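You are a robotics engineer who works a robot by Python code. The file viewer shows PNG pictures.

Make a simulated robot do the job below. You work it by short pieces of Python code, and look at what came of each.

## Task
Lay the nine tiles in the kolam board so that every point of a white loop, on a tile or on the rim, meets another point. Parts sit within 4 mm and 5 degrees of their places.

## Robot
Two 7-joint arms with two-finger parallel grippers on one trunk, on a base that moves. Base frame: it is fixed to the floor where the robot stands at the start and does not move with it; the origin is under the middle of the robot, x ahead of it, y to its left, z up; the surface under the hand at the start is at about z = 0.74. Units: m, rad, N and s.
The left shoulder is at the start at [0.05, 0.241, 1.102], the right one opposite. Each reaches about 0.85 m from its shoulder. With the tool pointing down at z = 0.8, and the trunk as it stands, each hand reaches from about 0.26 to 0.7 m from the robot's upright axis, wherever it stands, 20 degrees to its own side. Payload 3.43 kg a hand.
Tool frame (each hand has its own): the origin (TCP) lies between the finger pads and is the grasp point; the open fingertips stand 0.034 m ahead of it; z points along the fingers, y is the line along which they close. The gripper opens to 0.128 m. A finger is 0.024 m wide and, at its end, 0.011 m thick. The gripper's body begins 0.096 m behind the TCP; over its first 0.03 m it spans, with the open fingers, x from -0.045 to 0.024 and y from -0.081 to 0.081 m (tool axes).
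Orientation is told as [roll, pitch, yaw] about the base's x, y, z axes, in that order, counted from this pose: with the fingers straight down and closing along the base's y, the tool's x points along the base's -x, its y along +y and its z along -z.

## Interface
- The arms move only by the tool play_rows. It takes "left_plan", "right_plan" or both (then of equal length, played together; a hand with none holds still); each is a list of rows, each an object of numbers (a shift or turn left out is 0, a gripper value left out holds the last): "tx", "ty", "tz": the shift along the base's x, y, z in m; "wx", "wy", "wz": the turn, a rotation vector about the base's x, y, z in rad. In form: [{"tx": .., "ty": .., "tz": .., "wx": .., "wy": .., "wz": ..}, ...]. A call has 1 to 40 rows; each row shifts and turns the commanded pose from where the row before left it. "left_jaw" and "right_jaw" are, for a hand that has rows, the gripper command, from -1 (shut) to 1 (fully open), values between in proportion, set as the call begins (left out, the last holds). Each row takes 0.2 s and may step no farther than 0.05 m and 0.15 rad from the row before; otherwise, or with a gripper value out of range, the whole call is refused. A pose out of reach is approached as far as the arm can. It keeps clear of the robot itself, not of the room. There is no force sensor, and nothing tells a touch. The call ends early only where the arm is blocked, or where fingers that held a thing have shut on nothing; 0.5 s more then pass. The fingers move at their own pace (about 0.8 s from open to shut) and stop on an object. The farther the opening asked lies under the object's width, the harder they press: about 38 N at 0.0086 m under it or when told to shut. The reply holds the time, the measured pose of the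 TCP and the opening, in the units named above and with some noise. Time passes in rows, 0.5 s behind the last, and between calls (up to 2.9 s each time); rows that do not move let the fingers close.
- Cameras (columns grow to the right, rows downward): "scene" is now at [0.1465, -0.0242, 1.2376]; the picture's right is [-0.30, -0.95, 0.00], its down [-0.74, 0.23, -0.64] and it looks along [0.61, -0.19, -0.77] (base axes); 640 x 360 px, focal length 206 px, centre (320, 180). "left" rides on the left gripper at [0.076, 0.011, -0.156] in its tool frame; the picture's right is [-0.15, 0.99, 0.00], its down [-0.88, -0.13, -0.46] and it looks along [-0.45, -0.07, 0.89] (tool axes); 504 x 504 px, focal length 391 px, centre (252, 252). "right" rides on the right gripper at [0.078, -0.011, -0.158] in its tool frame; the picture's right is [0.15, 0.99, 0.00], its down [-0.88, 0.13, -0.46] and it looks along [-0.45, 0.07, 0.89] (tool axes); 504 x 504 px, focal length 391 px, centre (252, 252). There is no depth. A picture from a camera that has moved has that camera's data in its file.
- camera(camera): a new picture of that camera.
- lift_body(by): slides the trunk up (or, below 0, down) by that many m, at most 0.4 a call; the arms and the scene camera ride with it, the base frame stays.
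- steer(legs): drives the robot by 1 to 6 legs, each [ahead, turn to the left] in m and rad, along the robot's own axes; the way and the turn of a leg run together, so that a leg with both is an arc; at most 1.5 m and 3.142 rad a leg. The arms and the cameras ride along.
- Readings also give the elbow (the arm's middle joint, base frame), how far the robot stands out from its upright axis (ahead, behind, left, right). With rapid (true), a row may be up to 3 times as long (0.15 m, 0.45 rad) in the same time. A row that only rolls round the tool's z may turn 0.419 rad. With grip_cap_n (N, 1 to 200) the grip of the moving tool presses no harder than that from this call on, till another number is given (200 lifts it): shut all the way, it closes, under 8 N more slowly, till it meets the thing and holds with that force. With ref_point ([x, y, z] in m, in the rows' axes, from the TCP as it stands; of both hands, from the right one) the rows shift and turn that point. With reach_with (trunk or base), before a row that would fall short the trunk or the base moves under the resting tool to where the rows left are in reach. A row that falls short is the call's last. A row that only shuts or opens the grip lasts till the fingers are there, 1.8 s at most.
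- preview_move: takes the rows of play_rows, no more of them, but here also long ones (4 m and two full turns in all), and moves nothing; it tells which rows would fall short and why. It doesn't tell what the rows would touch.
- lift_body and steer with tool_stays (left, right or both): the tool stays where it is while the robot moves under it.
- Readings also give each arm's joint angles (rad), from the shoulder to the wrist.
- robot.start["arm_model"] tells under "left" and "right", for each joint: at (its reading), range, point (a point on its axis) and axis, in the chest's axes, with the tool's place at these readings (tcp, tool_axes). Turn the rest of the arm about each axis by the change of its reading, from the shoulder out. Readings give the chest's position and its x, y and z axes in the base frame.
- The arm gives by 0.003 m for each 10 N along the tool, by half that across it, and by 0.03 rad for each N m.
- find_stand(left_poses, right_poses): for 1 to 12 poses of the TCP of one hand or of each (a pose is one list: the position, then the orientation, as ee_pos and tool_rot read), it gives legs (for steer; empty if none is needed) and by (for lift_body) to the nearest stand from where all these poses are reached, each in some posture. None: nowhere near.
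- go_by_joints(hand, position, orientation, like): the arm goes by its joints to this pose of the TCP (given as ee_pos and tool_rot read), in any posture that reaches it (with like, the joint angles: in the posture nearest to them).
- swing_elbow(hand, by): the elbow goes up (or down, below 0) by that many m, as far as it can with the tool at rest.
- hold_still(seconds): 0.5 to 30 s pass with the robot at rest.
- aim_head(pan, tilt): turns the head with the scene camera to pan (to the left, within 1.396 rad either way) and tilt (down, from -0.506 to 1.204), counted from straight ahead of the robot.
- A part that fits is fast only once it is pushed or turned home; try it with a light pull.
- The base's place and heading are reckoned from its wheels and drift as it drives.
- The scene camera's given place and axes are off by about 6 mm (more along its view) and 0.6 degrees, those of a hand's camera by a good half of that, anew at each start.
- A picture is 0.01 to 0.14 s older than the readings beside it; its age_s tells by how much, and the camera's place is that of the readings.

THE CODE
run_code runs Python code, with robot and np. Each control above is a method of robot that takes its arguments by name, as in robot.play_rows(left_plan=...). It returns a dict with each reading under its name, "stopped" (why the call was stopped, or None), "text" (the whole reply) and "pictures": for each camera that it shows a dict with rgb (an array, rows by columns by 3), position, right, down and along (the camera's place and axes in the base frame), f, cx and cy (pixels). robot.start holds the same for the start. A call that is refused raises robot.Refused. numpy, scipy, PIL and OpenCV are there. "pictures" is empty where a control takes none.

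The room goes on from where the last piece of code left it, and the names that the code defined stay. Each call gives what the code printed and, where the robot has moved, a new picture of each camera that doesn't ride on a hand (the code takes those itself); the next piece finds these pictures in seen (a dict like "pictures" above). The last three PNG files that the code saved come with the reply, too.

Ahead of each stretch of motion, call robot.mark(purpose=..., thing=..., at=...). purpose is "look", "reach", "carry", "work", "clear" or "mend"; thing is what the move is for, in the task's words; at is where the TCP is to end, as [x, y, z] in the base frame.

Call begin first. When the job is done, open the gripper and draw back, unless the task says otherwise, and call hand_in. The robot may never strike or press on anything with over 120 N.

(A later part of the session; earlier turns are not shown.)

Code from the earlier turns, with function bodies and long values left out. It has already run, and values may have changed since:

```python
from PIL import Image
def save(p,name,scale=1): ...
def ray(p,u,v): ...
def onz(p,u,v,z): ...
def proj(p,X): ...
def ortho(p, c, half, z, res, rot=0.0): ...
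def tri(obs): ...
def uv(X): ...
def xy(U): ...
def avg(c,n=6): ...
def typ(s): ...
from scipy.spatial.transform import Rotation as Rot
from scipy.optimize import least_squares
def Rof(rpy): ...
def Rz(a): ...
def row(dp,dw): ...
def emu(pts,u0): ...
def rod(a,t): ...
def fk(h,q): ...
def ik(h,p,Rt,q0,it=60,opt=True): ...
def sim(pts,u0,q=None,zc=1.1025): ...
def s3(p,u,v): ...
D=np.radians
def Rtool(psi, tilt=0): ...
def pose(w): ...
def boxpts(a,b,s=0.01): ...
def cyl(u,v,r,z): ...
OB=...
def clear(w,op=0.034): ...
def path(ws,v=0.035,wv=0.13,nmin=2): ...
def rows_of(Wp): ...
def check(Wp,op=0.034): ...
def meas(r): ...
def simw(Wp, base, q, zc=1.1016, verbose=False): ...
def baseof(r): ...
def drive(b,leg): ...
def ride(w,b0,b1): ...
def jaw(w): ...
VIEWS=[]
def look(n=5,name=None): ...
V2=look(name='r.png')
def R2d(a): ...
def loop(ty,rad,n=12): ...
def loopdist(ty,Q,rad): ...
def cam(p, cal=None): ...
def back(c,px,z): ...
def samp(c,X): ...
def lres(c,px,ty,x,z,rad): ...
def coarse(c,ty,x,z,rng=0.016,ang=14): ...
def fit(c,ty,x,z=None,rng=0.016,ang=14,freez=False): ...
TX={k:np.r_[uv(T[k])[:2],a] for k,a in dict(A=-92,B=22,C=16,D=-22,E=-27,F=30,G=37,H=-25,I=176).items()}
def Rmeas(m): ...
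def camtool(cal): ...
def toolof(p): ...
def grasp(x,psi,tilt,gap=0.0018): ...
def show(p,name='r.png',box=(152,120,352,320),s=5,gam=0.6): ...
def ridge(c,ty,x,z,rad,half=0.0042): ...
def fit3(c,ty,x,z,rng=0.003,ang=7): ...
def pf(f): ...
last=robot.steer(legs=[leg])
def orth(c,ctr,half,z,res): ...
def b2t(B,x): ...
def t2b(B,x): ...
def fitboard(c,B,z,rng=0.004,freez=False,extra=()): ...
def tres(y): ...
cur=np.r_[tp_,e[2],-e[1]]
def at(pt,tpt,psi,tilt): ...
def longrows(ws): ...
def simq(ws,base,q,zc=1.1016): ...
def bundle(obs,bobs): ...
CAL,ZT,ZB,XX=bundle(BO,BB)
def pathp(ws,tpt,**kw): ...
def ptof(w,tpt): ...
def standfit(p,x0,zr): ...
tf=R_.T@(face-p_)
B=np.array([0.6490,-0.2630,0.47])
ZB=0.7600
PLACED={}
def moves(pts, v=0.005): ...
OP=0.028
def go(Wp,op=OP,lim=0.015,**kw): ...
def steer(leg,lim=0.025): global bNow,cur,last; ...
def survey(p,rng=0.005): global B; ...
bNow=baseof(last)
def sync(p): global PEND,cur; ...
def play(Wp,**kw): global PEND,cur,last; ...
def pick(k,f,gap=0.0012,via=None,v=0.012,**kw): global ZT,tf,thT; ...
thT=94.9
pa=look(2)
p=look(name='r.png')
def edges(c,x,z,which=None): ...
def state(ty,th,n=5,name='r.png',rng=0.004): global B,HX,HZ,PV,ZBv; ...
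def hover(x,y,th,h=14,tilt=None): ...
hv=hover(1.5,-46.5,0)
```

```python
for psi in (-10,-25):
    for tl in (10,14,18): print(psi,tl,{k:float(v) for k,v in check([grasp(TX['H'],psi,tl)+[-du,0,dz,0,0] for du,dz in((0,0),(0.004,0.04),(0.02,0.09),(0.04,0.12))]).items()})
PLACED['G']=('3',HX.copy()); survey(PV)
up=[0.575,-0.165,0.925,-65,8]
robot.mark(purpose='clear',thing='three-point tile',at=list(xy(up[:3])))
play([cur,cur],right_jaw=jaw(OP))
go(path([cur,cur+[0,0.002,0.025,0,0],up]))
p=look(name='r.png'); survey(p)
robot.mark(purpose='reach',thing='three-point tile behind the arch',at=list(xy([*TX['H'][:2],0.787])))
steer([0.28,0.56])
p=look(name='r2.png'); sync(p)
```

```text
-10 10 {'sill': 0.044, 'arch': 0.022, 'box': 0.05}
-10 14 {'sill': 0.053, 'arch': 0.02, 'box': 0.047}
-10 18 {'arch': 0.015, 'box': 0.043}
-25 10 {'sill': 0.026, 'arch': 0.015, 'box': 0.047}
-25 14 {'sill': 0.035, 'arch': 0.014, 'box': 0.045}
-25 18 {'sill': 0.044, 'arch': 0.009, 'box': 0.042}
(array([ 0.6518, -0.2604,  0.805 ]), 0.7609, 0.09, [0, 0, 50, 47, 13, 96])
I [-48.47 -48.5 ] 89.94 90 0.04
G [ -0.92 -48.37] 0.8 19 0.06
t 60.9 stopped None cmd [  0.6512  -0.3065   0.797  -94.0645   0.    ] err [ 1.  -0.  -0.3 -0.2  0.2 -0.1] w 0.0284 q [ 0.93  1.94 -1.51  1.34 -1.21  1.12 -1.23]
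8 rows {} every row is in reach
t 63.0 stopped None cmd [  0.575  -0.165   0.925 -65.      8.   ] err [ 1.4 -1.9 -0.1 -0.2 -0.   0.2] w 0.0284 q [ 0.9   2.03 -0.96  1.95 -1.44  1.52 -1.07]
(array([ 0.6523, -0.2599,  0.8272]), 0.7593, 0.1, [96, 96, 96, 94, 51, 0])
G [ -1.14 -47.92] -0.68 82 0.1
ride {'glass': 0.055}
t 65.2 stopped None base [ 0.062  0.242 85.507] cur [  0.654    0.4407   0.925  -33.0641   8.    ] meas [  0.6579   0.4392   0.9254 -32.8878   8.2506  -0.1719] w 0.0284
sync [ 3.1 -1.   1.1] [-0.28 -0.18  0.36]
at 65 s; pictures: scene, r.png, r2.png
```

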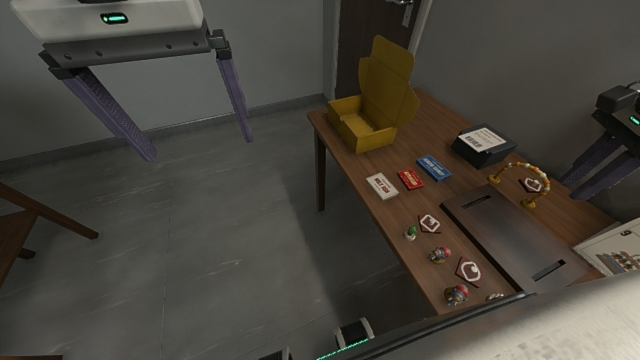

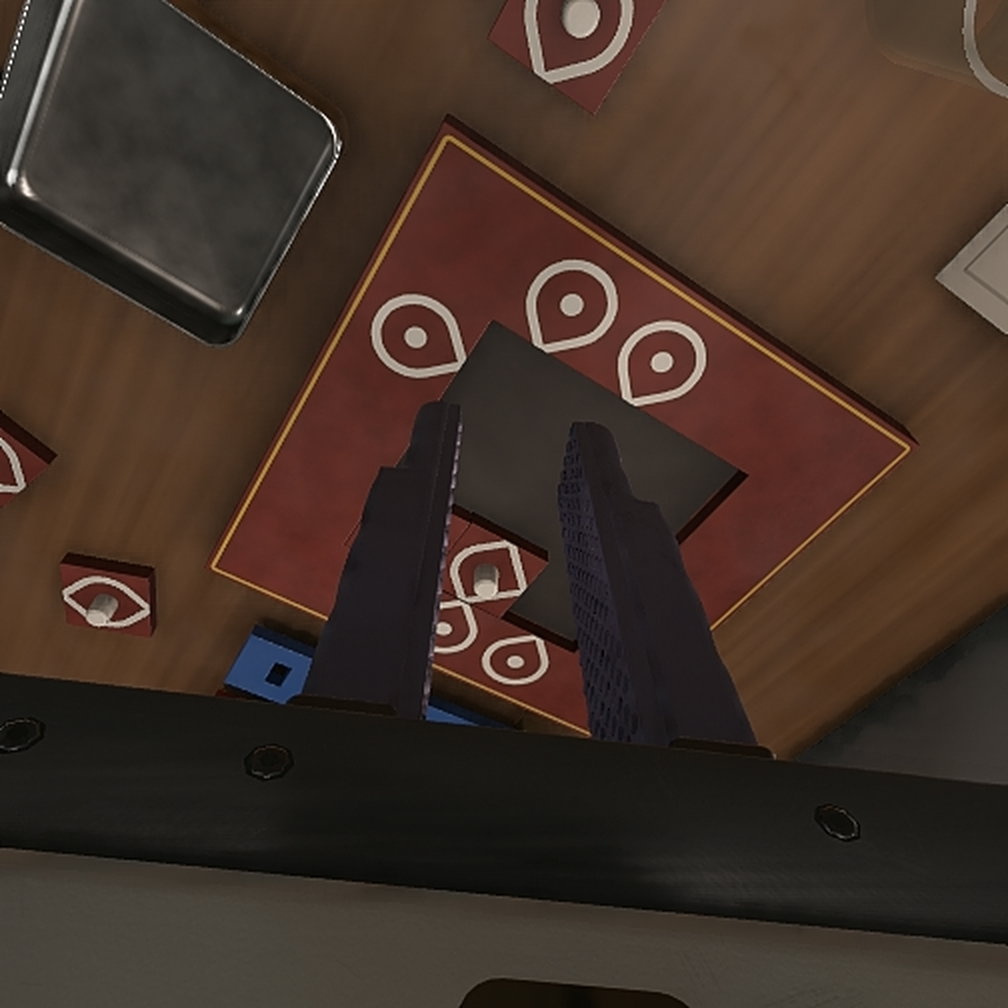

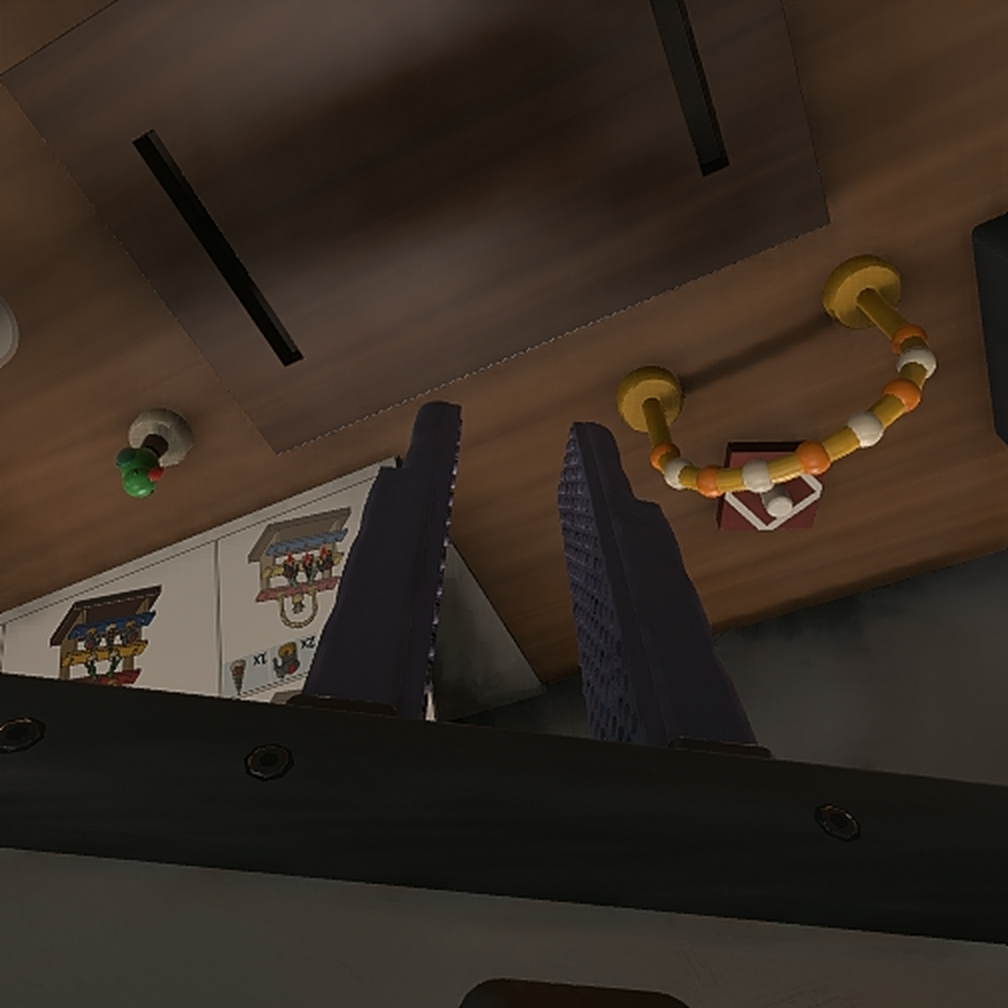

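```python
c=cam(p); f=fit3(c,'3',TX['H'],0.7513,rng=0.01,ang=3.5); pf(f); d=f['x']-TX['H']; print(d)
for k in 'EFH': TX[k]=TX[k]+d
c2=cam(V2); c2['position']=c2['position']+np.r_[TX['H'][:2]-XX[(2,'H')][:2],0]
X,e=tri([(c,406.5,228.5),(c2,426,70)]); print('arch top bead',X,e,back(c,np.array([[325,199],[431,145.]]),0.746))
OB['arch']=OB['arch']+[X[0]-0.748,X[1]-0.515,X[2]+0.008-0.841]
g=grasp(TX['H'],-14,10)
go(path([cur,[0.765,0.50,0.912,-17,10],g+[-0.008,0,0.08,0,0],g+[-0.003,0,0.035,0,0]],v=0.028),lim=0.02)
p=look(name='r.png'); f=fit(cam(p),'3',TX['H'],freez=True,rng=0.006,ang=3.5); pf(f); sync(p)
```

```text
(array([  0.8134,   0.5106, -21.9856]), 0.7513, 0.04, 44)
[ 0.00068976 -0.00074492  0.21382829]
arch top bead [0.73608465 0.52097181 0.83659208] [array([ 0.7, -1. ]), array([-1.3,  2.1])] [[0.74128627 0.47069712]
 [0.72809212 0.56984064]]
10 rows {'sill': 0.037, 'arch': 0.036, 'box': 0.054} every row is in reach
t 68.1 stopped None cmd [  0.8065   0.5116   0.8238 -14.      10.    ] err [ 0.7 -1.1 -0.8  0.1  0.1 -0.1] w 0.0284 q [ 0.69  1.59 -0.88  1.21 -1.67  1.37 -1.75]
(array([  0.8123,   0.5089, -22.3088]), 0.7513, 0.05, 90)
sync [-0.9 -1.5 -0.8] [-0.18  0.03  0.09]
at 68 s; pictures: scene, r.png
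```

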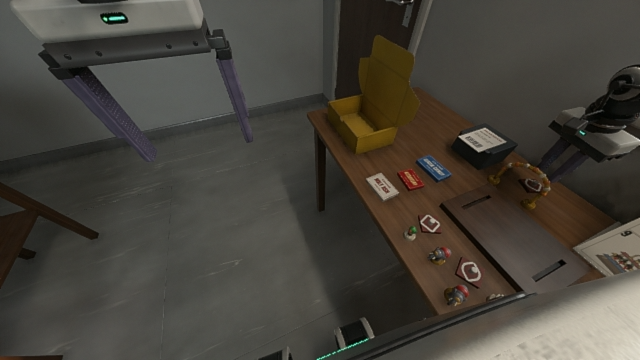

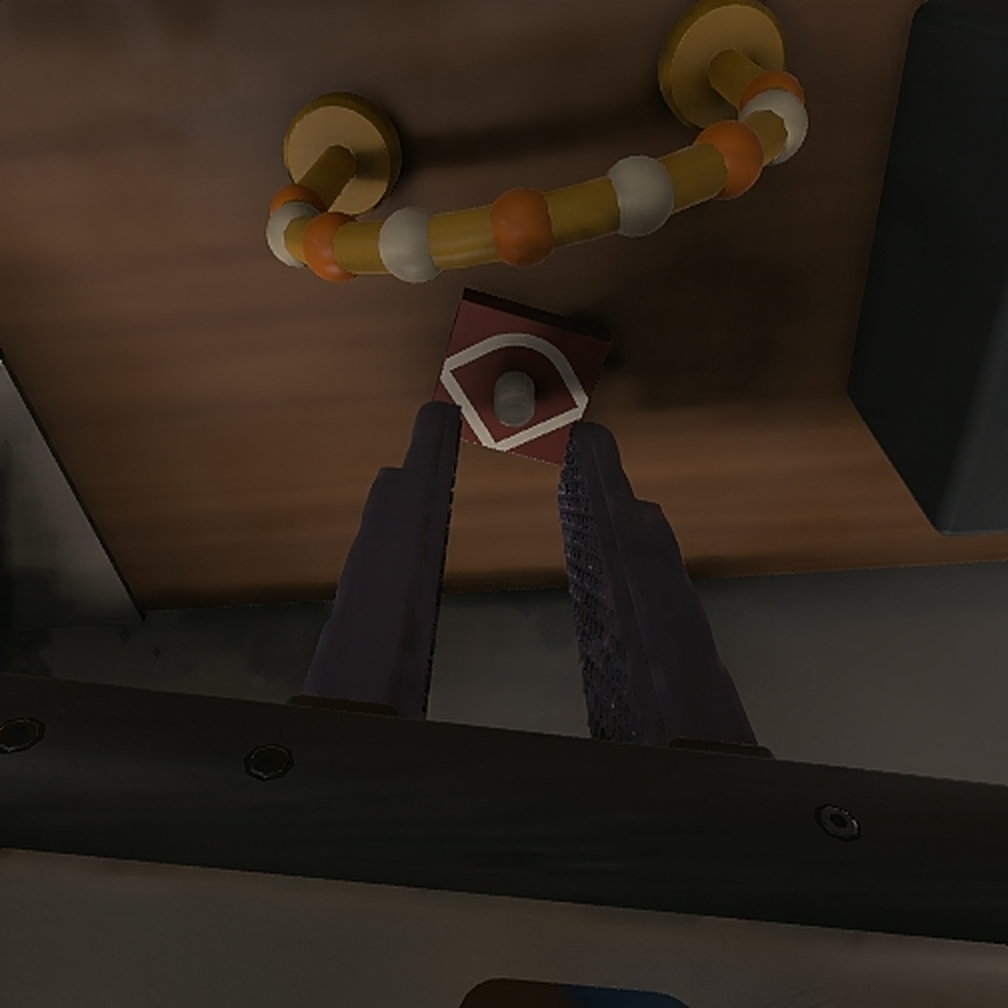

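```python
def clear(w,op=0.034):
    Rm=Rtool(w[3],w[4]); p=np.array(w[:3])
    Bx=[((-.012,-op/2-.018,-.096),(.012,op/2+.018,.034)),((-.045,-.075,-.15),(.024,.075,-.096)),((-.045,-.045,-.28),(.045,.045,-.15)),((.045,-.04,-.22),(.125,.02,-.14))]
    if op<0.013 or op==0.04: Bx.append(((-.03,-.03,.033),(.03,.03,.048)))
    out={}
    for k,Pp in OB.items():
        Q=(Pp-p)@Rm
        out[k]=min(np.linalg.norm(np.maximum(0,np.maximum(np.array(a)-Q,Q-np.array(b))),axis=1).min() for a,b in Bx)
    return out
print(check([grasp(f['x'],cur[3],10)]))
th0=f['x'][2]-cur[3]
pick('H',f,gap=0.0008); print(th0)
```

```text
{'sill': np.float64(0.042), 'arch': np.float64(0.035), 'box': np.float64(0.049)}
t 69.4 stopped None cmd [  0.8085   0.5098   0.7877 -13.9136  10.    ] err [ 1.2  1.  -0.8 -0.2  0.1  0.3] w 0.0284 q [ 0.64  1.56 -0.92  1.17 -1.65  1.28 -1.76]
(array([  0.8118,   0.5104, -22.1054]), 0.7501, 0.05, 48)
knob base in tool [ 2.5 -0.3 36.7] gap 1.0 -0.2
t 71.1 stopped None cmd [  0.8085   0.5098   0.7877 -13.9136  10.    ] err [ 2.7  1.1  0.2 -0.2  0.1  0.3] w 0.0117 q [ 0.64  1.56 -0.92  1.17 -1.65  1.27 -1.76]
(array([  0.8128,   0.509 , -22.5204]), 0.751, 0.05, 32)
tf [ 3.17274345 -0.21875541 36.45840666] -8.606764457765257
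-8.395200101080123
at 71 s; pictures: scene, r.png
```

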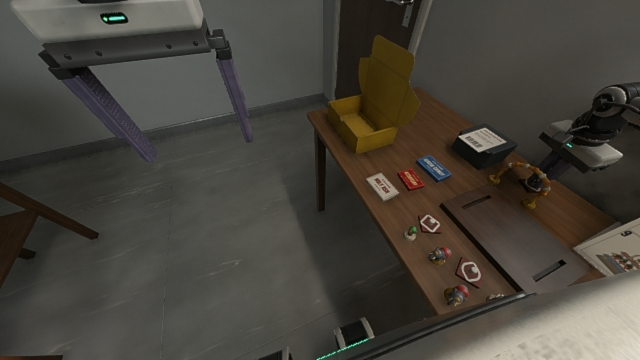

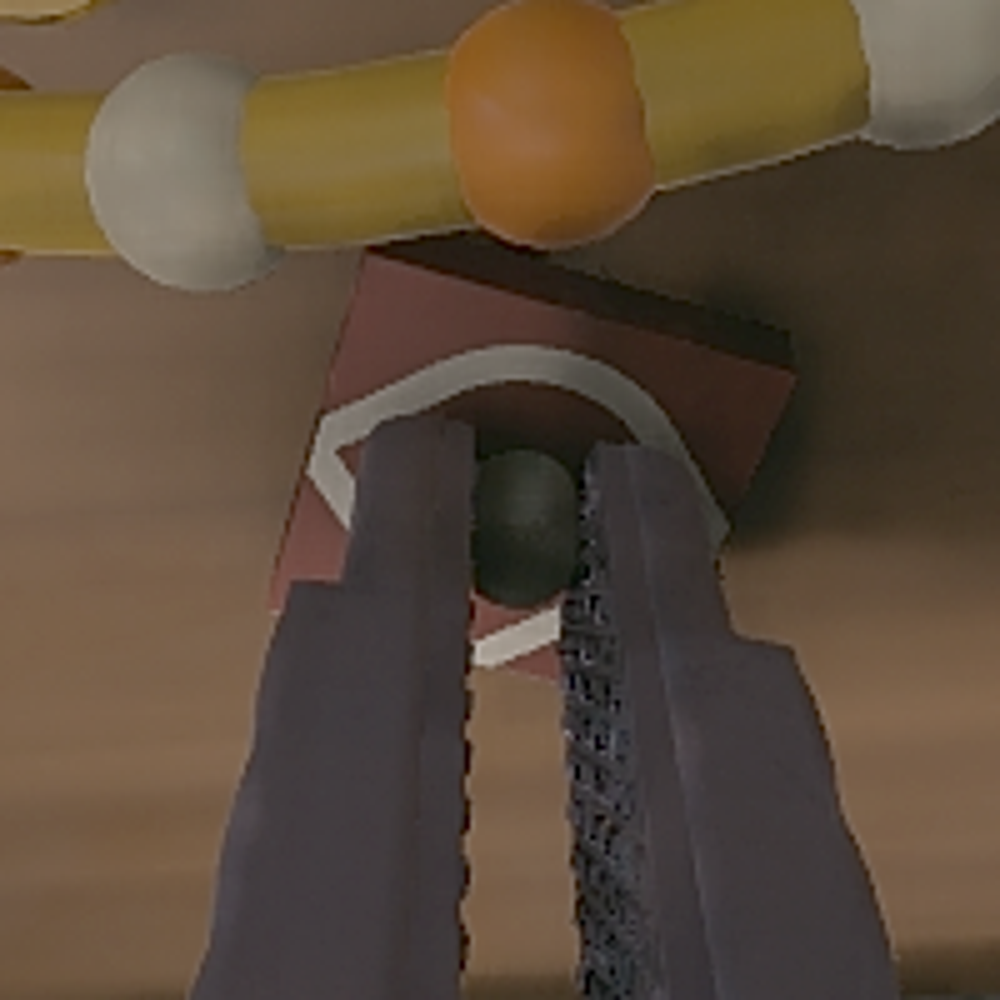

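```python
thT=-8.4
robot.mark(purpose='carry',thing='three-point tile to the middle left place of the kolam board',at=list(xy([*b2t(B,[0,0.048,0])[:2],0.797])))
go(path([cur,cur+[-0.004,0,0.09,0,0],[0.77,0.485,0.925,-25,10],[0.68,0.41,0.925,-88,10]],v=0.03),op=0.012,lim=0.02)
steer([-0.28,-0.56])
p=look(name='r2.png'); survey(p,0.012); sync(p)
hv=hover(0,46.5,-180); print(hv)
go(path([cur,hv+[-0.008,0.0,0.025,5,0],hv],v=0.028),op=0.012)
state('3',180)
```

```text
15 rows {'sill': 0.034, 'arch': 0.027, 'box': 0.048} every row is in reach
t 74.5 stopped None cmd [  0.68    0.41    0.925 -88.     10.   ] err [ 0.7  0.7 -0.7 -0.4 -0.   0.1] w 0.0116 q [ 0.85  2.02 -0.98  1.77 -1.35  1.61 -0.28]
ride {'glass': 0.038, 'bell': 0.058}
t 76.8 stopped None base [-0.035 -0.021 53.744] cur [   0.5776   -0.2038    0.925  -119.7883   10.    ] meas [   0.5794   -0.2037    0.9252 -119.9774   10.0268    0.1719] w 0.0116
(array([ 0.6472, -0.2637,  0.427 ]), 0.7603, 0.09, [96, 96, 72, 95, 96, 76])
I [-48.51 -48.34] 89.82 81 0.09
G [ -1.07 -47.88] -0.63 88 0.07
sync [0.8 0.6 0.1] [ 0.02 -0.14 -0.27]
[   0.65002736   -0.21697376    0.81045546 -171.17304433   10.        ]
9 rows {} every row is in reach
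t 79.6 stopped None cmd [   0.65     -0.217     0.8105 -171.173    10.    ] err [ 0.8  0.5 -1.1  0.1  0.1  0.3] w 0.0116 q [ 0.71  1.74 -1.11  1.28 -1.27  1.41  0.3 ]
(array([ 0.6476, -0.2637,  0.3621]), 0.7592, 0.08, [96, 96, 0, 25, 84, 44, 80, 82])
(array([   0.6474,   -0.2161, -179.6402]), 0.7731, 0.04, 32)
expected angle -179.46 edges [(2, 24, 0.33, 0.23, 0.16), (3, 22, 0.14, 1.09, 0.24)]
tool err [ 0.4  1.4 -0.9] in-hand shift [0. 0.] | tile in board mm [ 0.09 47.59] deg -180.0 height 14.0
at 80 s; pictures: scene, r2.png, r.png
```

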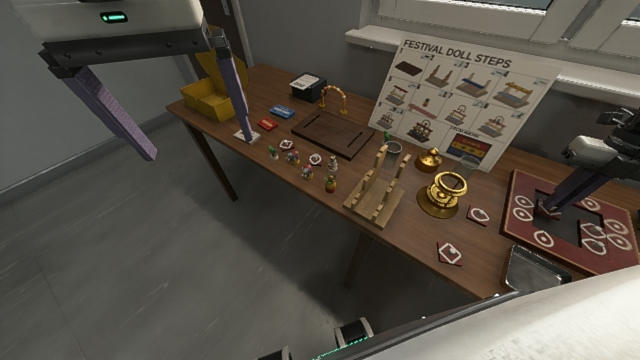

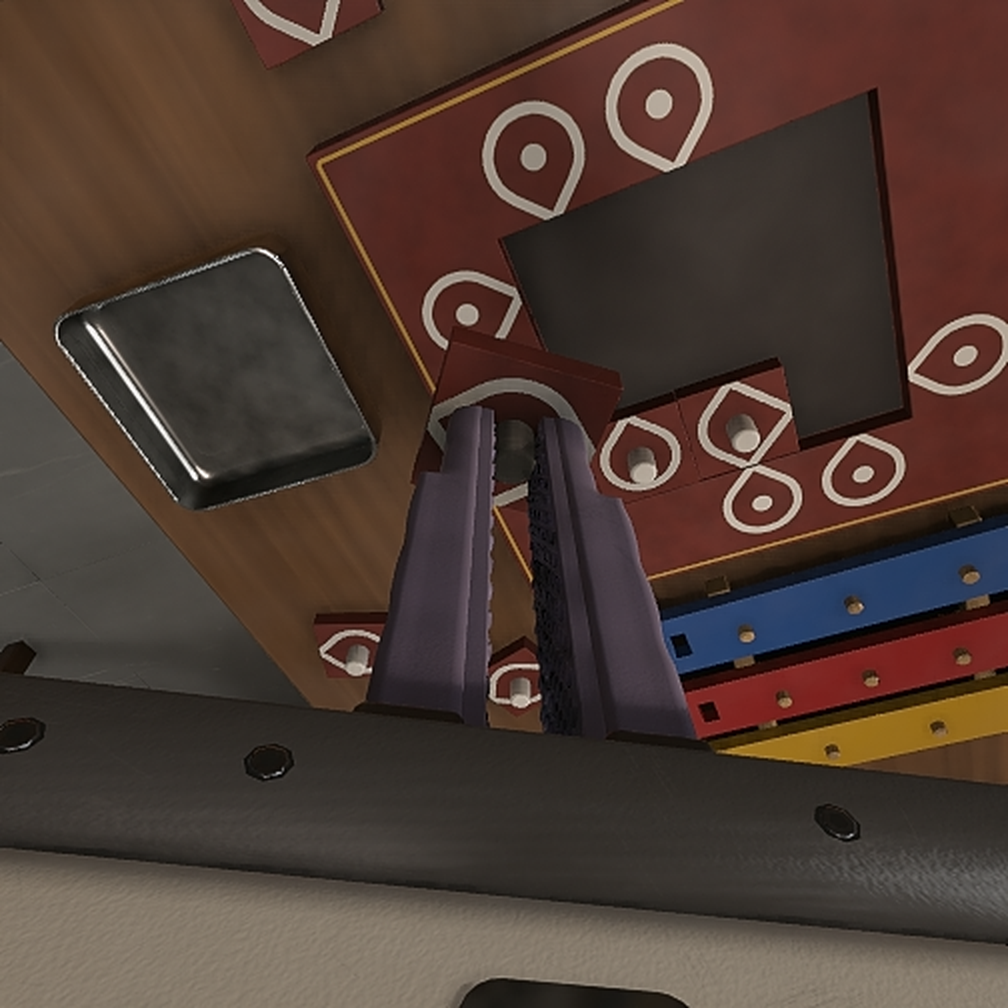

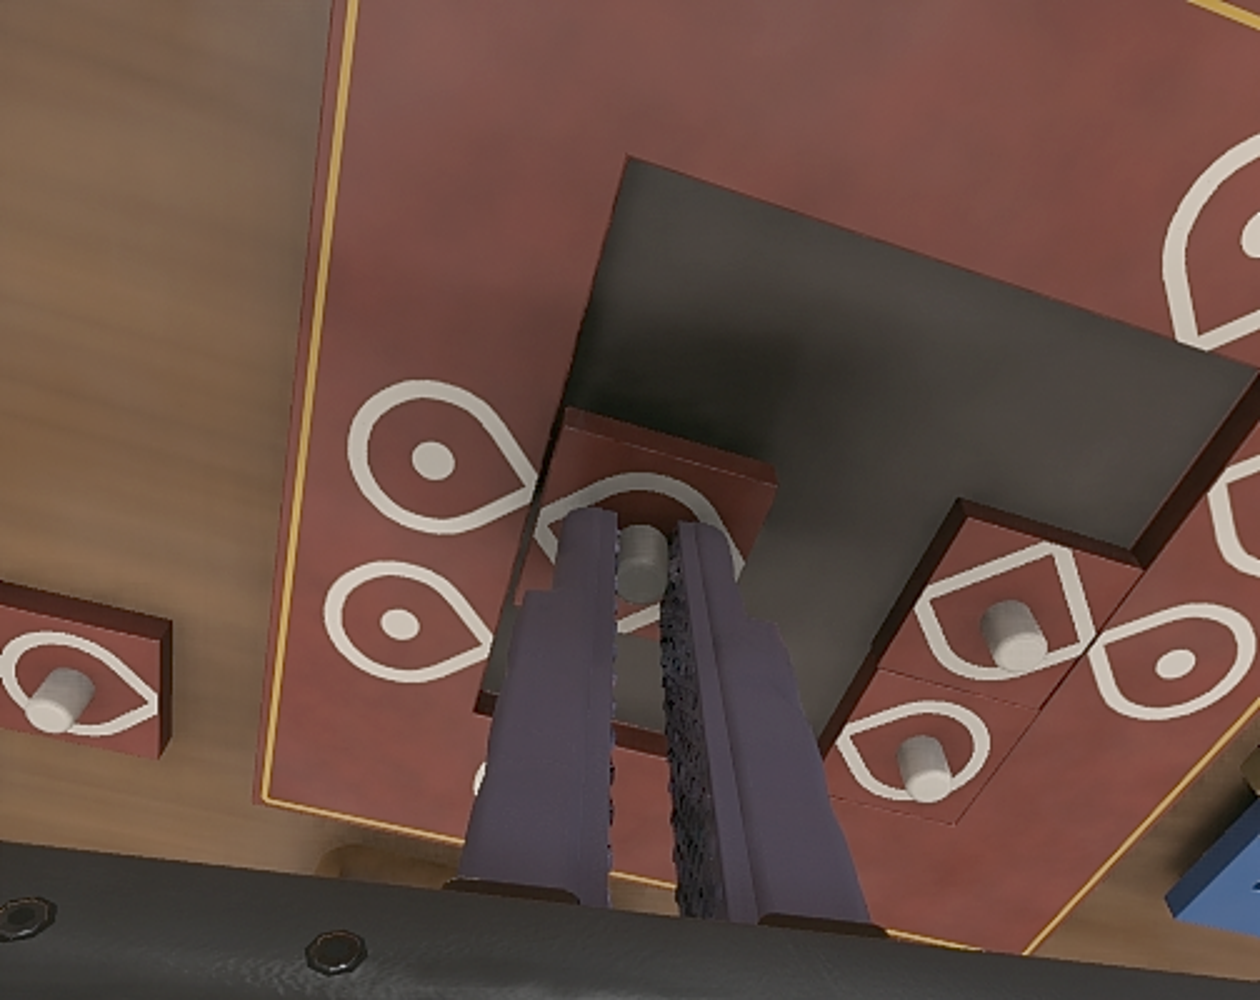

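```python
moves([(0,47.5,-180.3,7),(0,48.7,-180.3,-0.2)],v=0.004)
state('3',180)
```

```text
t 81.0 stopped None cmd [   0.6499   -0.2159    0.7963 -171.4707   10.    ] err [ 0.9  2.1  1.1 -0.1 -0.1  0.3] w 0.0116 q [ 0.7   1.72 -1.13  1.26 -1.27  1.38  0.3 ]
(array([ 0.6469, -0.2644,  0.6157]), 0.7604, 0.07, [96, 96, 0, 0, 66, 27, 79, 82])
(array([   0.6464,   -0.2155, -179.7949]), 0.7608, 0.04, 32)
expected angle -179.77 edges [(2, 24, 0.36, 0.14, 0.1), (3, 22, 0.19, -0.69, 0.37)]
tool err [-0.4  0.8  0.9] in-hand shift [ 0. -0.] | tile in board mm [ 0.1  48.88] deg -180.27 height 0.4
at 81 s; pictures: scene, r.png
```

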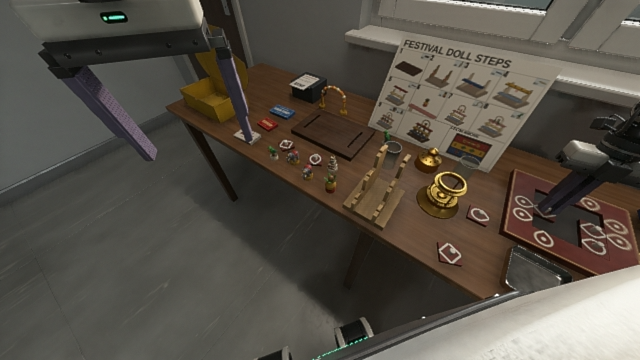

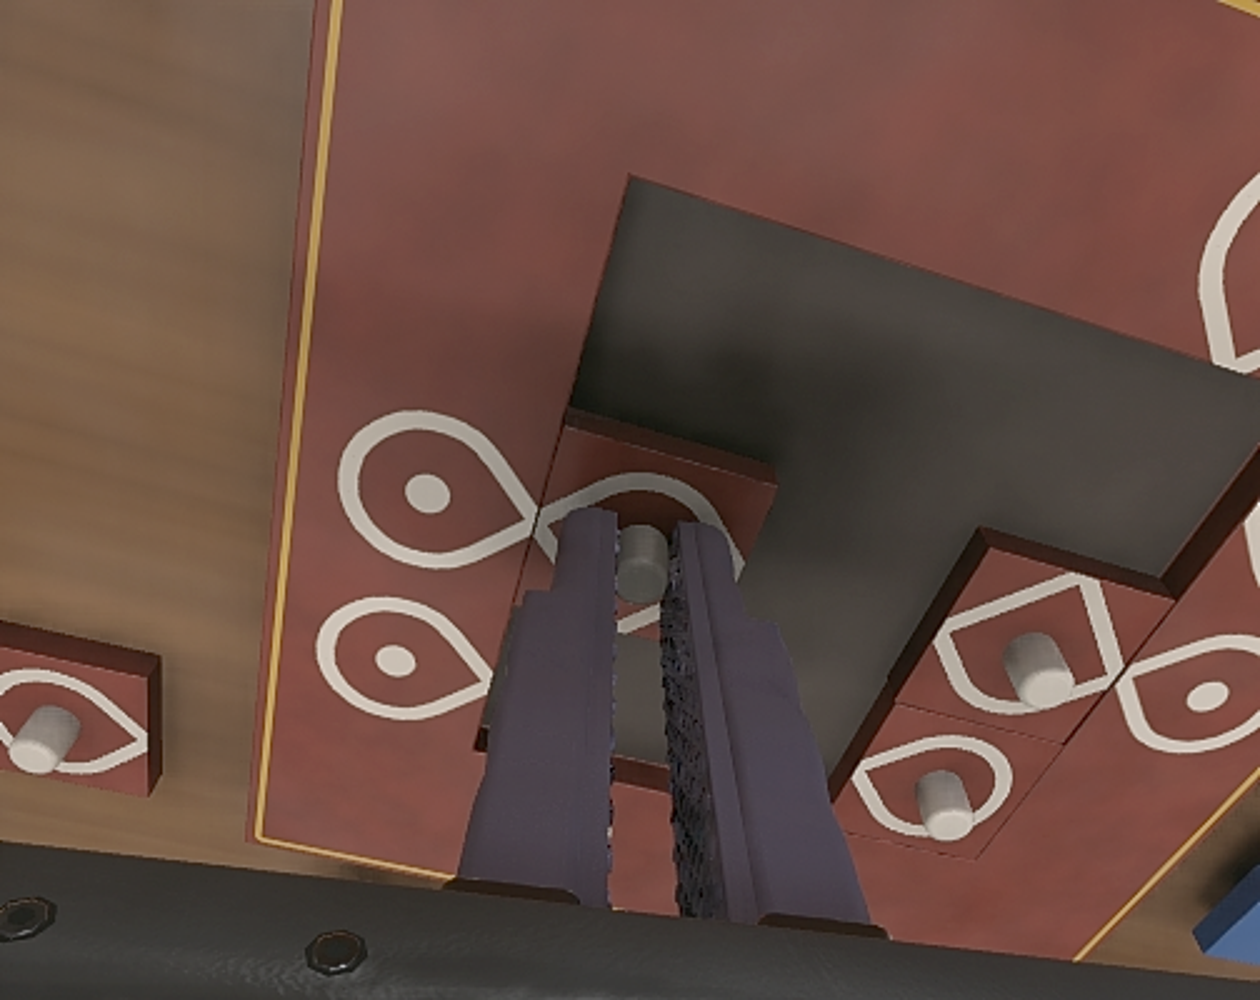

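```python
PLACED['H']=('3',HX.copy())
leg=[0.2,0.54]; bE=drive(bNow,leg); print(bE)
up=[0.53,-0.09,0.92,-172,0]
w=ride(up,bNow,bE); print(w)
g=grasp(TX['E'],-146,0)
q=np.array(last['right_joint angles']); q,mg,e=simq([cur,np.array(up)],bNow,q); print(mg,e); print(simq([w,g+[0,0,0.1,0,0],g],bE,q))
print(check([ride(up,bNow,drive(bNow,np.array(leg)*s)) for s in np.linspace(0,1,30)],0.04))
for up in ([0.57,-0.13,0.925,-172,0],[0.58,-0.10,0.925,-172,0],[0.53,-0.06,0.98,-172,0]):
    print(ride(up,bNow,bE),check([ride(up,bNow,drive(bNow,np.array(leg)*s)) for s in np.linspace(0,1,30)],0.04))
print(robot.preview_move(right_plan=longrows([cur,np.array([0.58,-0.10,0.925,-172,0]),np.array([0.55,0.25,0.95,-172,0]),grasp(TX['F'],-200,0)+[0,0,0.1,0,0],grasp(TX['F'],-200,0)]))['text'])
```

```text
[ 0.03476638  0.16364974 84.68420112]
[   0.55511074    0.3951938     0.92       -141.06027906    0.        ]
0.4477474241275967 3.1884027629069563e-16
(array([ 0.66426915,  1.21371496, -0.75188966,  1.92267033, -1.85154628,  1.6153729 ,  1.46405179]), np.float64(0.12510541300046407), np.float64(4.2737943852620737e-16))
{'frames': np.float64(0.029), 'lamp': np.float64(0.042), 'glass': np.float64(0.038), 'bell': np.float64(0.058), 'cup': np.float64(0.052)}
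[   0.60998453    0.3814509     0.925      -141.06027906    0.        ] {'lamp': np.float64(0.047), 'glass': np.float64(0.042), 'cup': np.float64(0.057)}
[   0.60313753    0.41232352    0.925      -141.06027906    0.        ] {'lamp': np.float64(0.047), 'glass': np.float64(0.042), 'cup': np.float64(0.057)}
[   0.53968666    0.42092506    0.98       -141.06027906    0.        ] {'frames': np.float64(0.038)}
every row is in reach
at 81 s; pictures: scene
```

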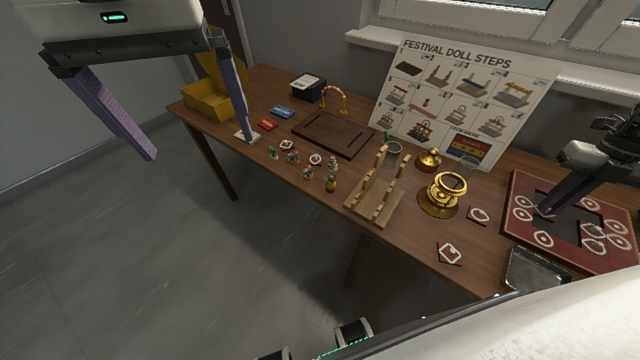

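```python
up=[0.575,-0.10,0.925,-174,0]
robot.mark(purpose='clear',thing='three-point tile',at=list(xy(up[:3])))
play([cur,cur],right_jaw=jaw(OP))
go(path([cur,cur+[0,0.002,0.03,0,0],up]))
p=look(name='r.png'); survey(p); Pup=p
robot.mark(purpose='reach',thing='four-point tile by the dolls',at=list(xy([*TX['E'][:2],0.787])))
steer(leg)
p=look(name='r2.png'); sync(p)
```

```text
t 81.8 stopped None cmd [   0.6499   -0.2159    0.7963 -171.4707   10.    ] err [ 0.9 -0.8 -0.4 -0.1 -0.1  0.3] w 0.0284 q [ 0.7   1.72 -1.13  1.27 -1.27  1.37  0.3 ]
7 rows {} every row is in reach
t 83.6 stopped None cmd [   0.575   -0.1      0.925 -174.       0.   ] err [ 0.1 -0.   0.3 -0.1 -0.2  0.2] w 0.0284 q [ 0.84  1.89 -0.84  1.88 -1.37  1.54  0.91]
(array([ 0.6468, -0.2646,  0.4513]), 0.7604, 0.08, [96, 96, 96, 0, 0, 0])
I [-48.41 -48.44] 90.0 58 0.07
H [-0.13 48.81] -180.23 96 0.07
ride {'lamp': 0.047, 'glass': 0.042, 'cup': 0.057}
t 85.8 stopped None base [ 0.033  0.162 84.853] cur [   0.5964    0.4109    0.925  -142.8712    0.    ] meas [   0.5975    0.4105    0.9257 -142.8384    0.0573    0.    ] w 0.0284
sync [1.8 0.1 0.3] [ 0.03 -0.08  0.03]
at 86 s; pictures: scene, r.png, r2.png
```

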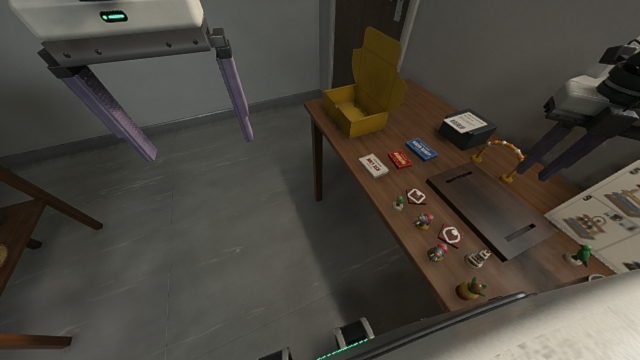

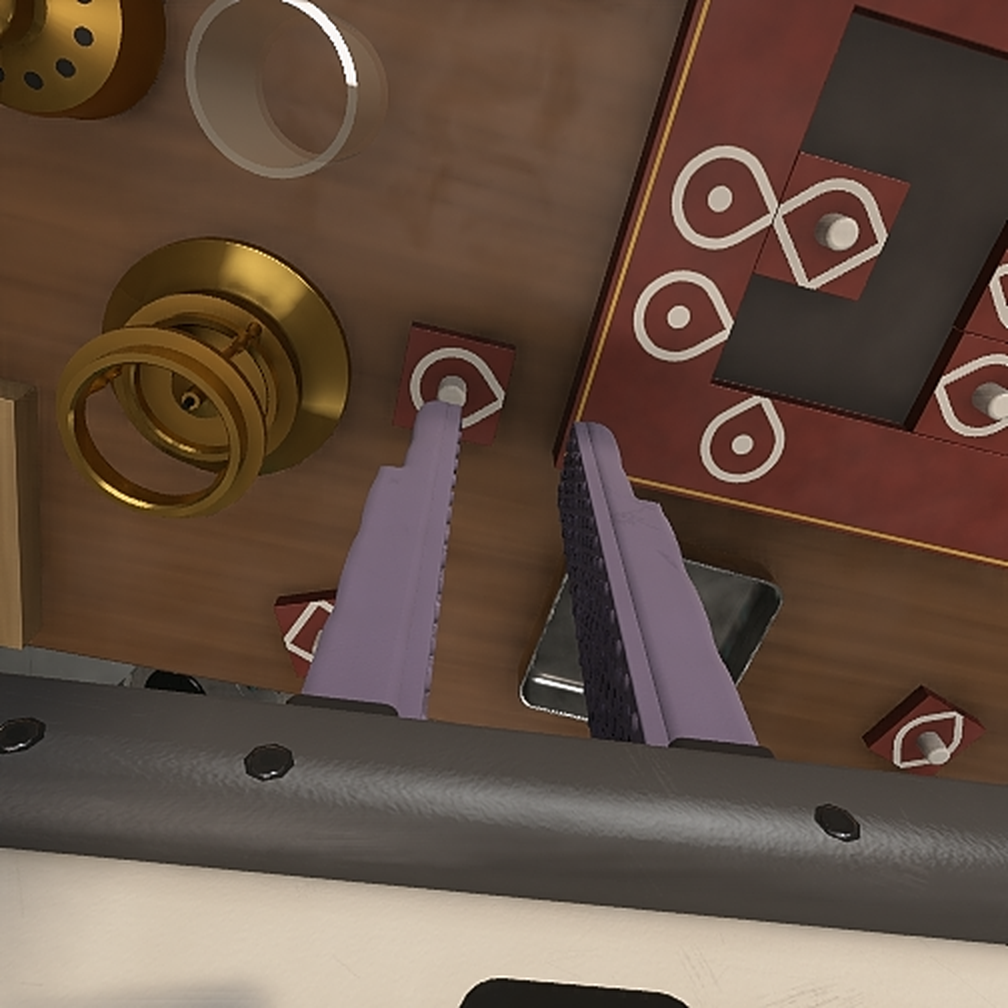

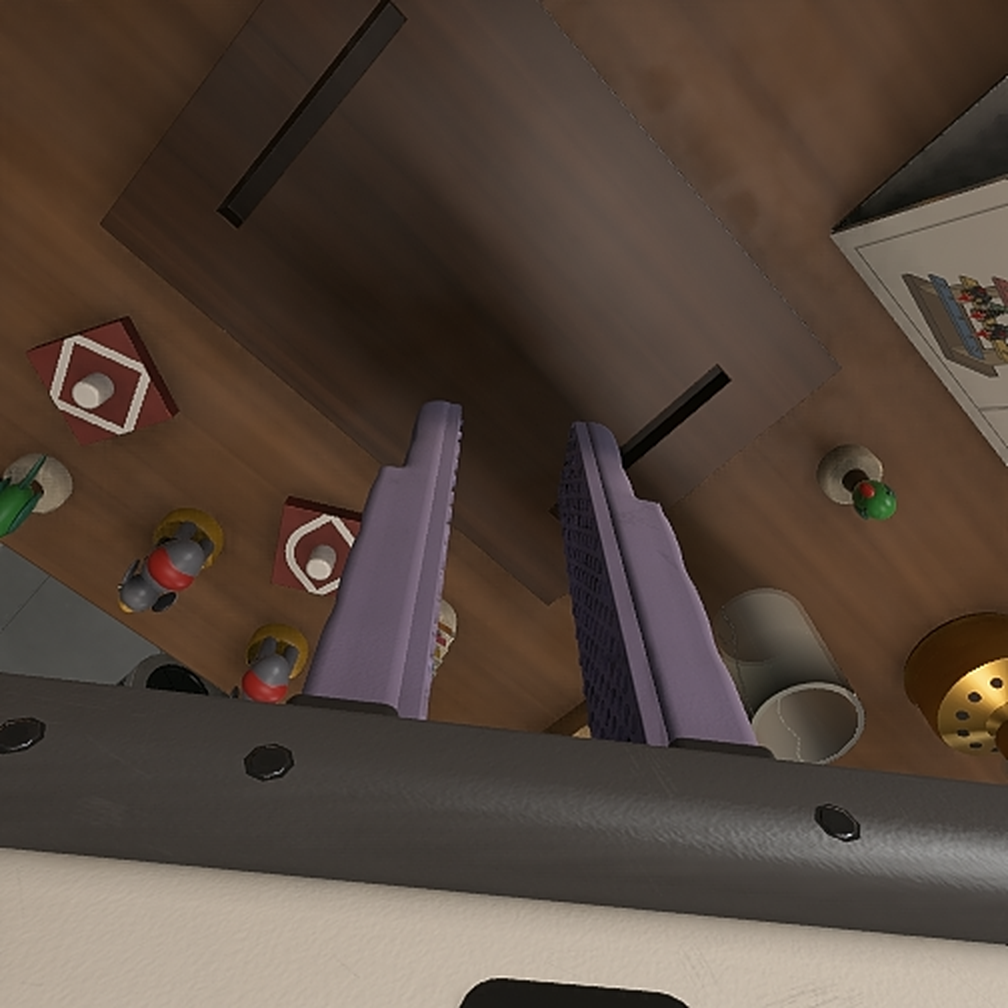

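```python
f=fit(cam(p),'4',TX['E'],freez=True,rng=0.012,ang=3.5); pf(f); d=f['x']-TX['E']; print(d)
for k in 'EF': TX[k]=TX[k]+d
g=grasp(TX['E'],-165,0)
go(path([cur,g+[0.015,-0.008,0.08,0,0],g+[0,0,0.035,0,0]],v=0.03),lim=0.015)
p=look(name='r2.png'); f=fit(cam(p),'4',TX['E'],freez=True,rng=0.006,ang=3.5); pf(f); sync(p)
print(check([grasp(f['x'],cur[3],0)]))
th0=f['x'][2]-cur[3]
pick('E',f); print(th0)
```

```text
(array([  0.448 ,   0.5194, -27.1836]), 0.7514, 0.08, 90)
[-0.00085571 -0.00530028 -0.20466922]
9 rows {'ele2': 0.037, 'parrot': 0.029} every row is in reach
t 88.6 stopped None cmd [   0.448     0.5194    0.8221 -165.        0.    ] err [ 0.7 -0.9 -1.2  0.1  0.2  0.1] w 0.0284 q [ 0.73  1.26 -0.74  1.97 -1.77  1.67  1.81]
(array([  0.4479,   0.5194, -27.0365]), 0.7506, 0.06, 84)
sync [ 0.7 -1.8 -1.1] [-0.02 -0.    0.21]
{'ele2': np.float64(0.036), 'parrot': np.float64(0.029)}
t 89.8 stopped None cmd [   0.4479    0.5194    0.7861 -164.7864    0.    ] err [-0.8  0.9  0.1 -0.1  0.3  0.1] w 0.0284 q [ 0.68  1.24 -0.78  1.93 -1.83  1.6   1.8 ]
(array([  0.4488,   0.5184, -27.1533]), 0.7517, 0.06, 50)
knob base in tool [ 0.6  1.1 35.5] gap 1.5 2.3
t 91.5 stopped None cmd [   0.4479    0.5194    0.7861 -164.7864    0.    ] err [-0.7  0.8 -0.1 -0.1  0.3  0.1] w 0.0116 q [ 0.68  1.24 -0.78  1.93 -1.84  1.6   1.8 ]
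(array([  0.4481,   0.5194, -27.136 ]), 0.7512, 0.08, 36)
tf [ 0.20224433 -0.09297768 35.86800143] 137.65044873840324
137.74994687448597
at 92 s; pictures: scene, r2.png, r.png
```

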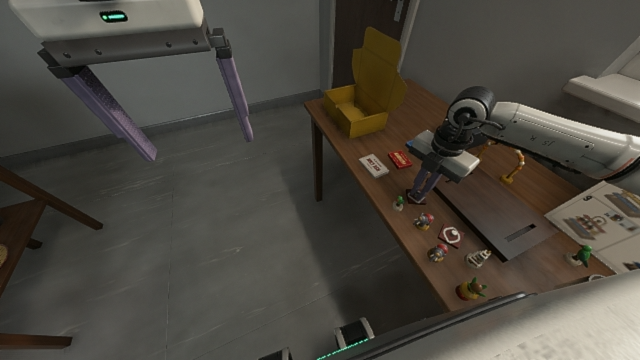

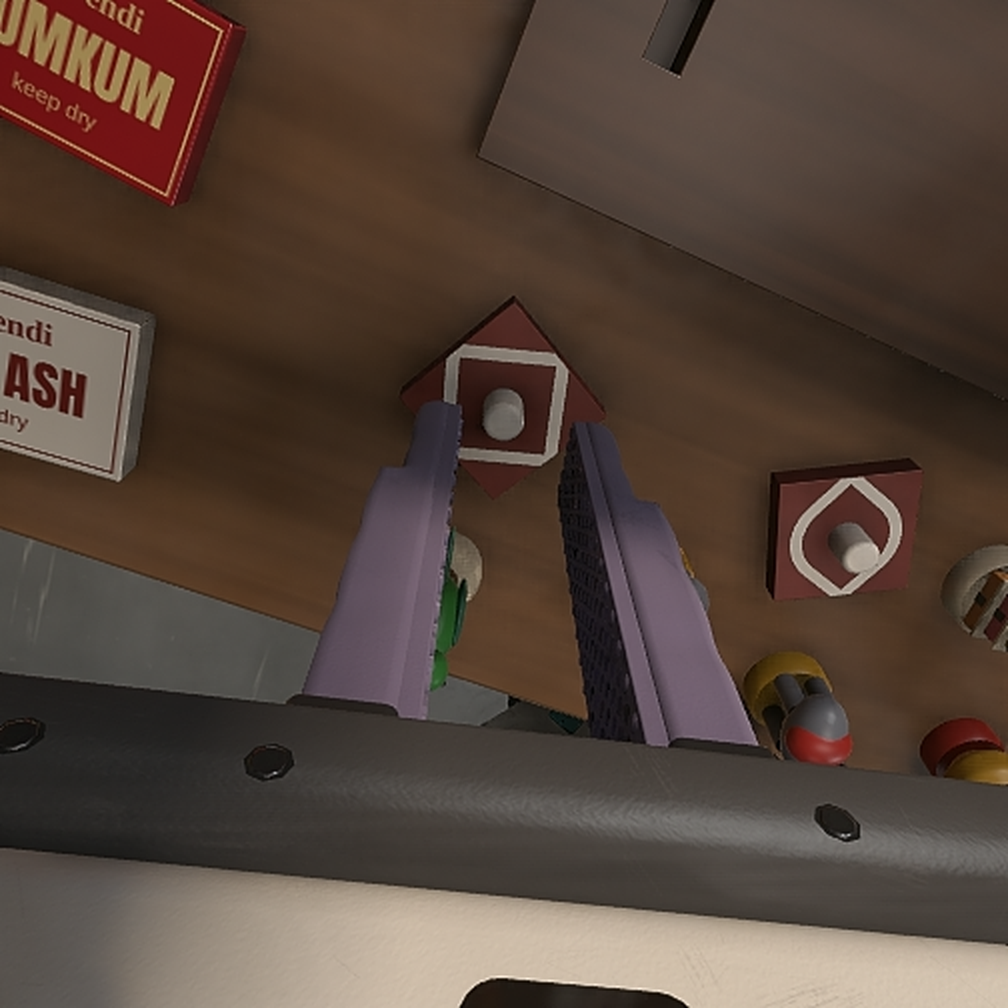

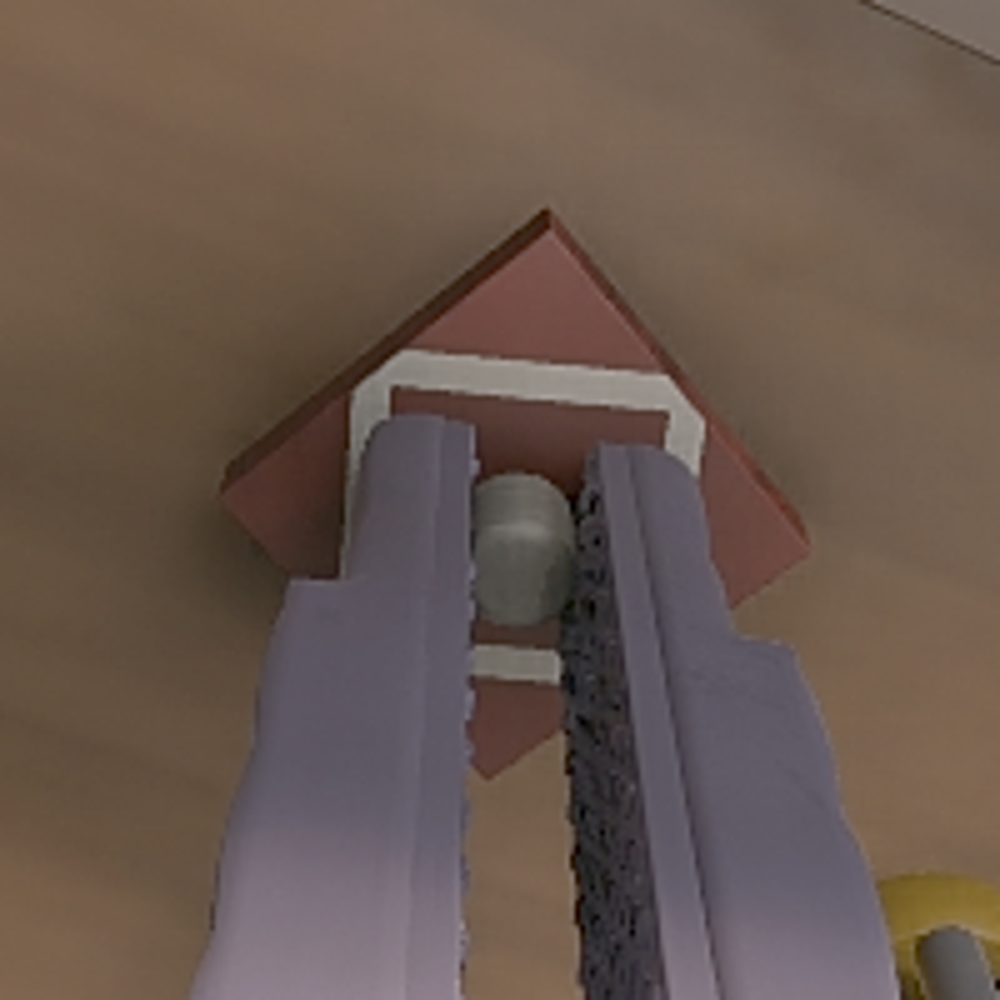

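```python
fF=fit(cam(VIEWS[-3]),'2o',TX['F'],freez=True,rng=0.006,ang=3.5); pf(fF); TX['F']=fF['x']
robot.mark(purpose='carry',thing='four-point tile to the far right place of the kolam board',at=list(xy([*b2t(B,[0.048,-0.048,0])[:2],0.796])))
go(path([cur,cur+[0.008,0,0.05,0,0],[0.54,0.45,0.915,-172,0],[0.62,0.35,0.925,-180,0]],v=0.03),op=0.012,lim=0.008)
steer([-0.2,-0.54])
p=look(name='r2.png'); survey(p,0.012); sync(p)
hv=hover(47.5,-46.8,-90); print(hv)
go(path([cur,hv+[-0.01,0.014,0.028,2,0],hv],v=0.028),op=0.012)
state('4',0)
```

```text
(array([ 0.4512,  0.3917, 30.1935]), 0.7502, 0.05, 83)
12 rows {'ele2': 0.026, 'parrot': 0.011} every row is in reach
t 94.4 stopped None cmd [   0.62     0.35     0.925 -180.       0.   ] err [ 0.3  1.7  2.5 -0.1 -0.1  0. ] w 0.0115 q [ 0.88  2.11 -1.    1.92 -1.27  1.41  1.38]
ride {'lamp': 0.047, 'glass': 0.042, 'cup': 0.057}
t 96.6 stopped None base [-0.039 -0.027 53.667] cur [   0.5594   -0.1694    0.925  -211.2094    0.    ] meas [  0.5605  -0.1697   0.9261 148.568    0.0573   0.0573] w 0.0115
(array([ 0.6459, -0.2639,  0.6352]), 0.7595, 0.08, [96, 96, 96, 0, 0, 0])
I [-48.45 -48.46] 89.86 96 0.05
H [-0.15 48.75] -180.26 92 0.07
sync [0.2 0.6 0.3] [-0.04  0.03 -0.14]
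[   0.69373852   -0.31009029    0.809868   -227.01528427    0.        ]
10 rows {} every row is in reach
t 99.7 stopped None cmd [   0.6937   -0.3101    0.8099 -227.0153    0.    ] err [ 1.7 -0.9  0.4 -0.1 -0.2  0.1] w 0.0115 q [ 0.79  1.8  -1.31  1.08 -1.17  1.22  0.99]
(array([ 0.6456, -0.2657,  0.6855]), 0.7611, 0.09, [0, 0, 0, 96, 96, 96, 49, 34, 30])
(array([  0.6937,  -0.3108, -89.2859]), 0.7751, 0.07, 35)
expected angle -89.34 edges [(0, 10, -0.15, -0.06, 0.08), (1, 22, 0.22, 0.1, 0.07), (3, 12, -0.09, -0.61, 0.42)]
tool err [-0.3 -0.5  1.1] in-hand shift [0. 0.] | tile in board mm [ 47.52 -45.65] deg -89.87 height 14.0
at 100 s; pictures: scene, r2.png, r.png
```

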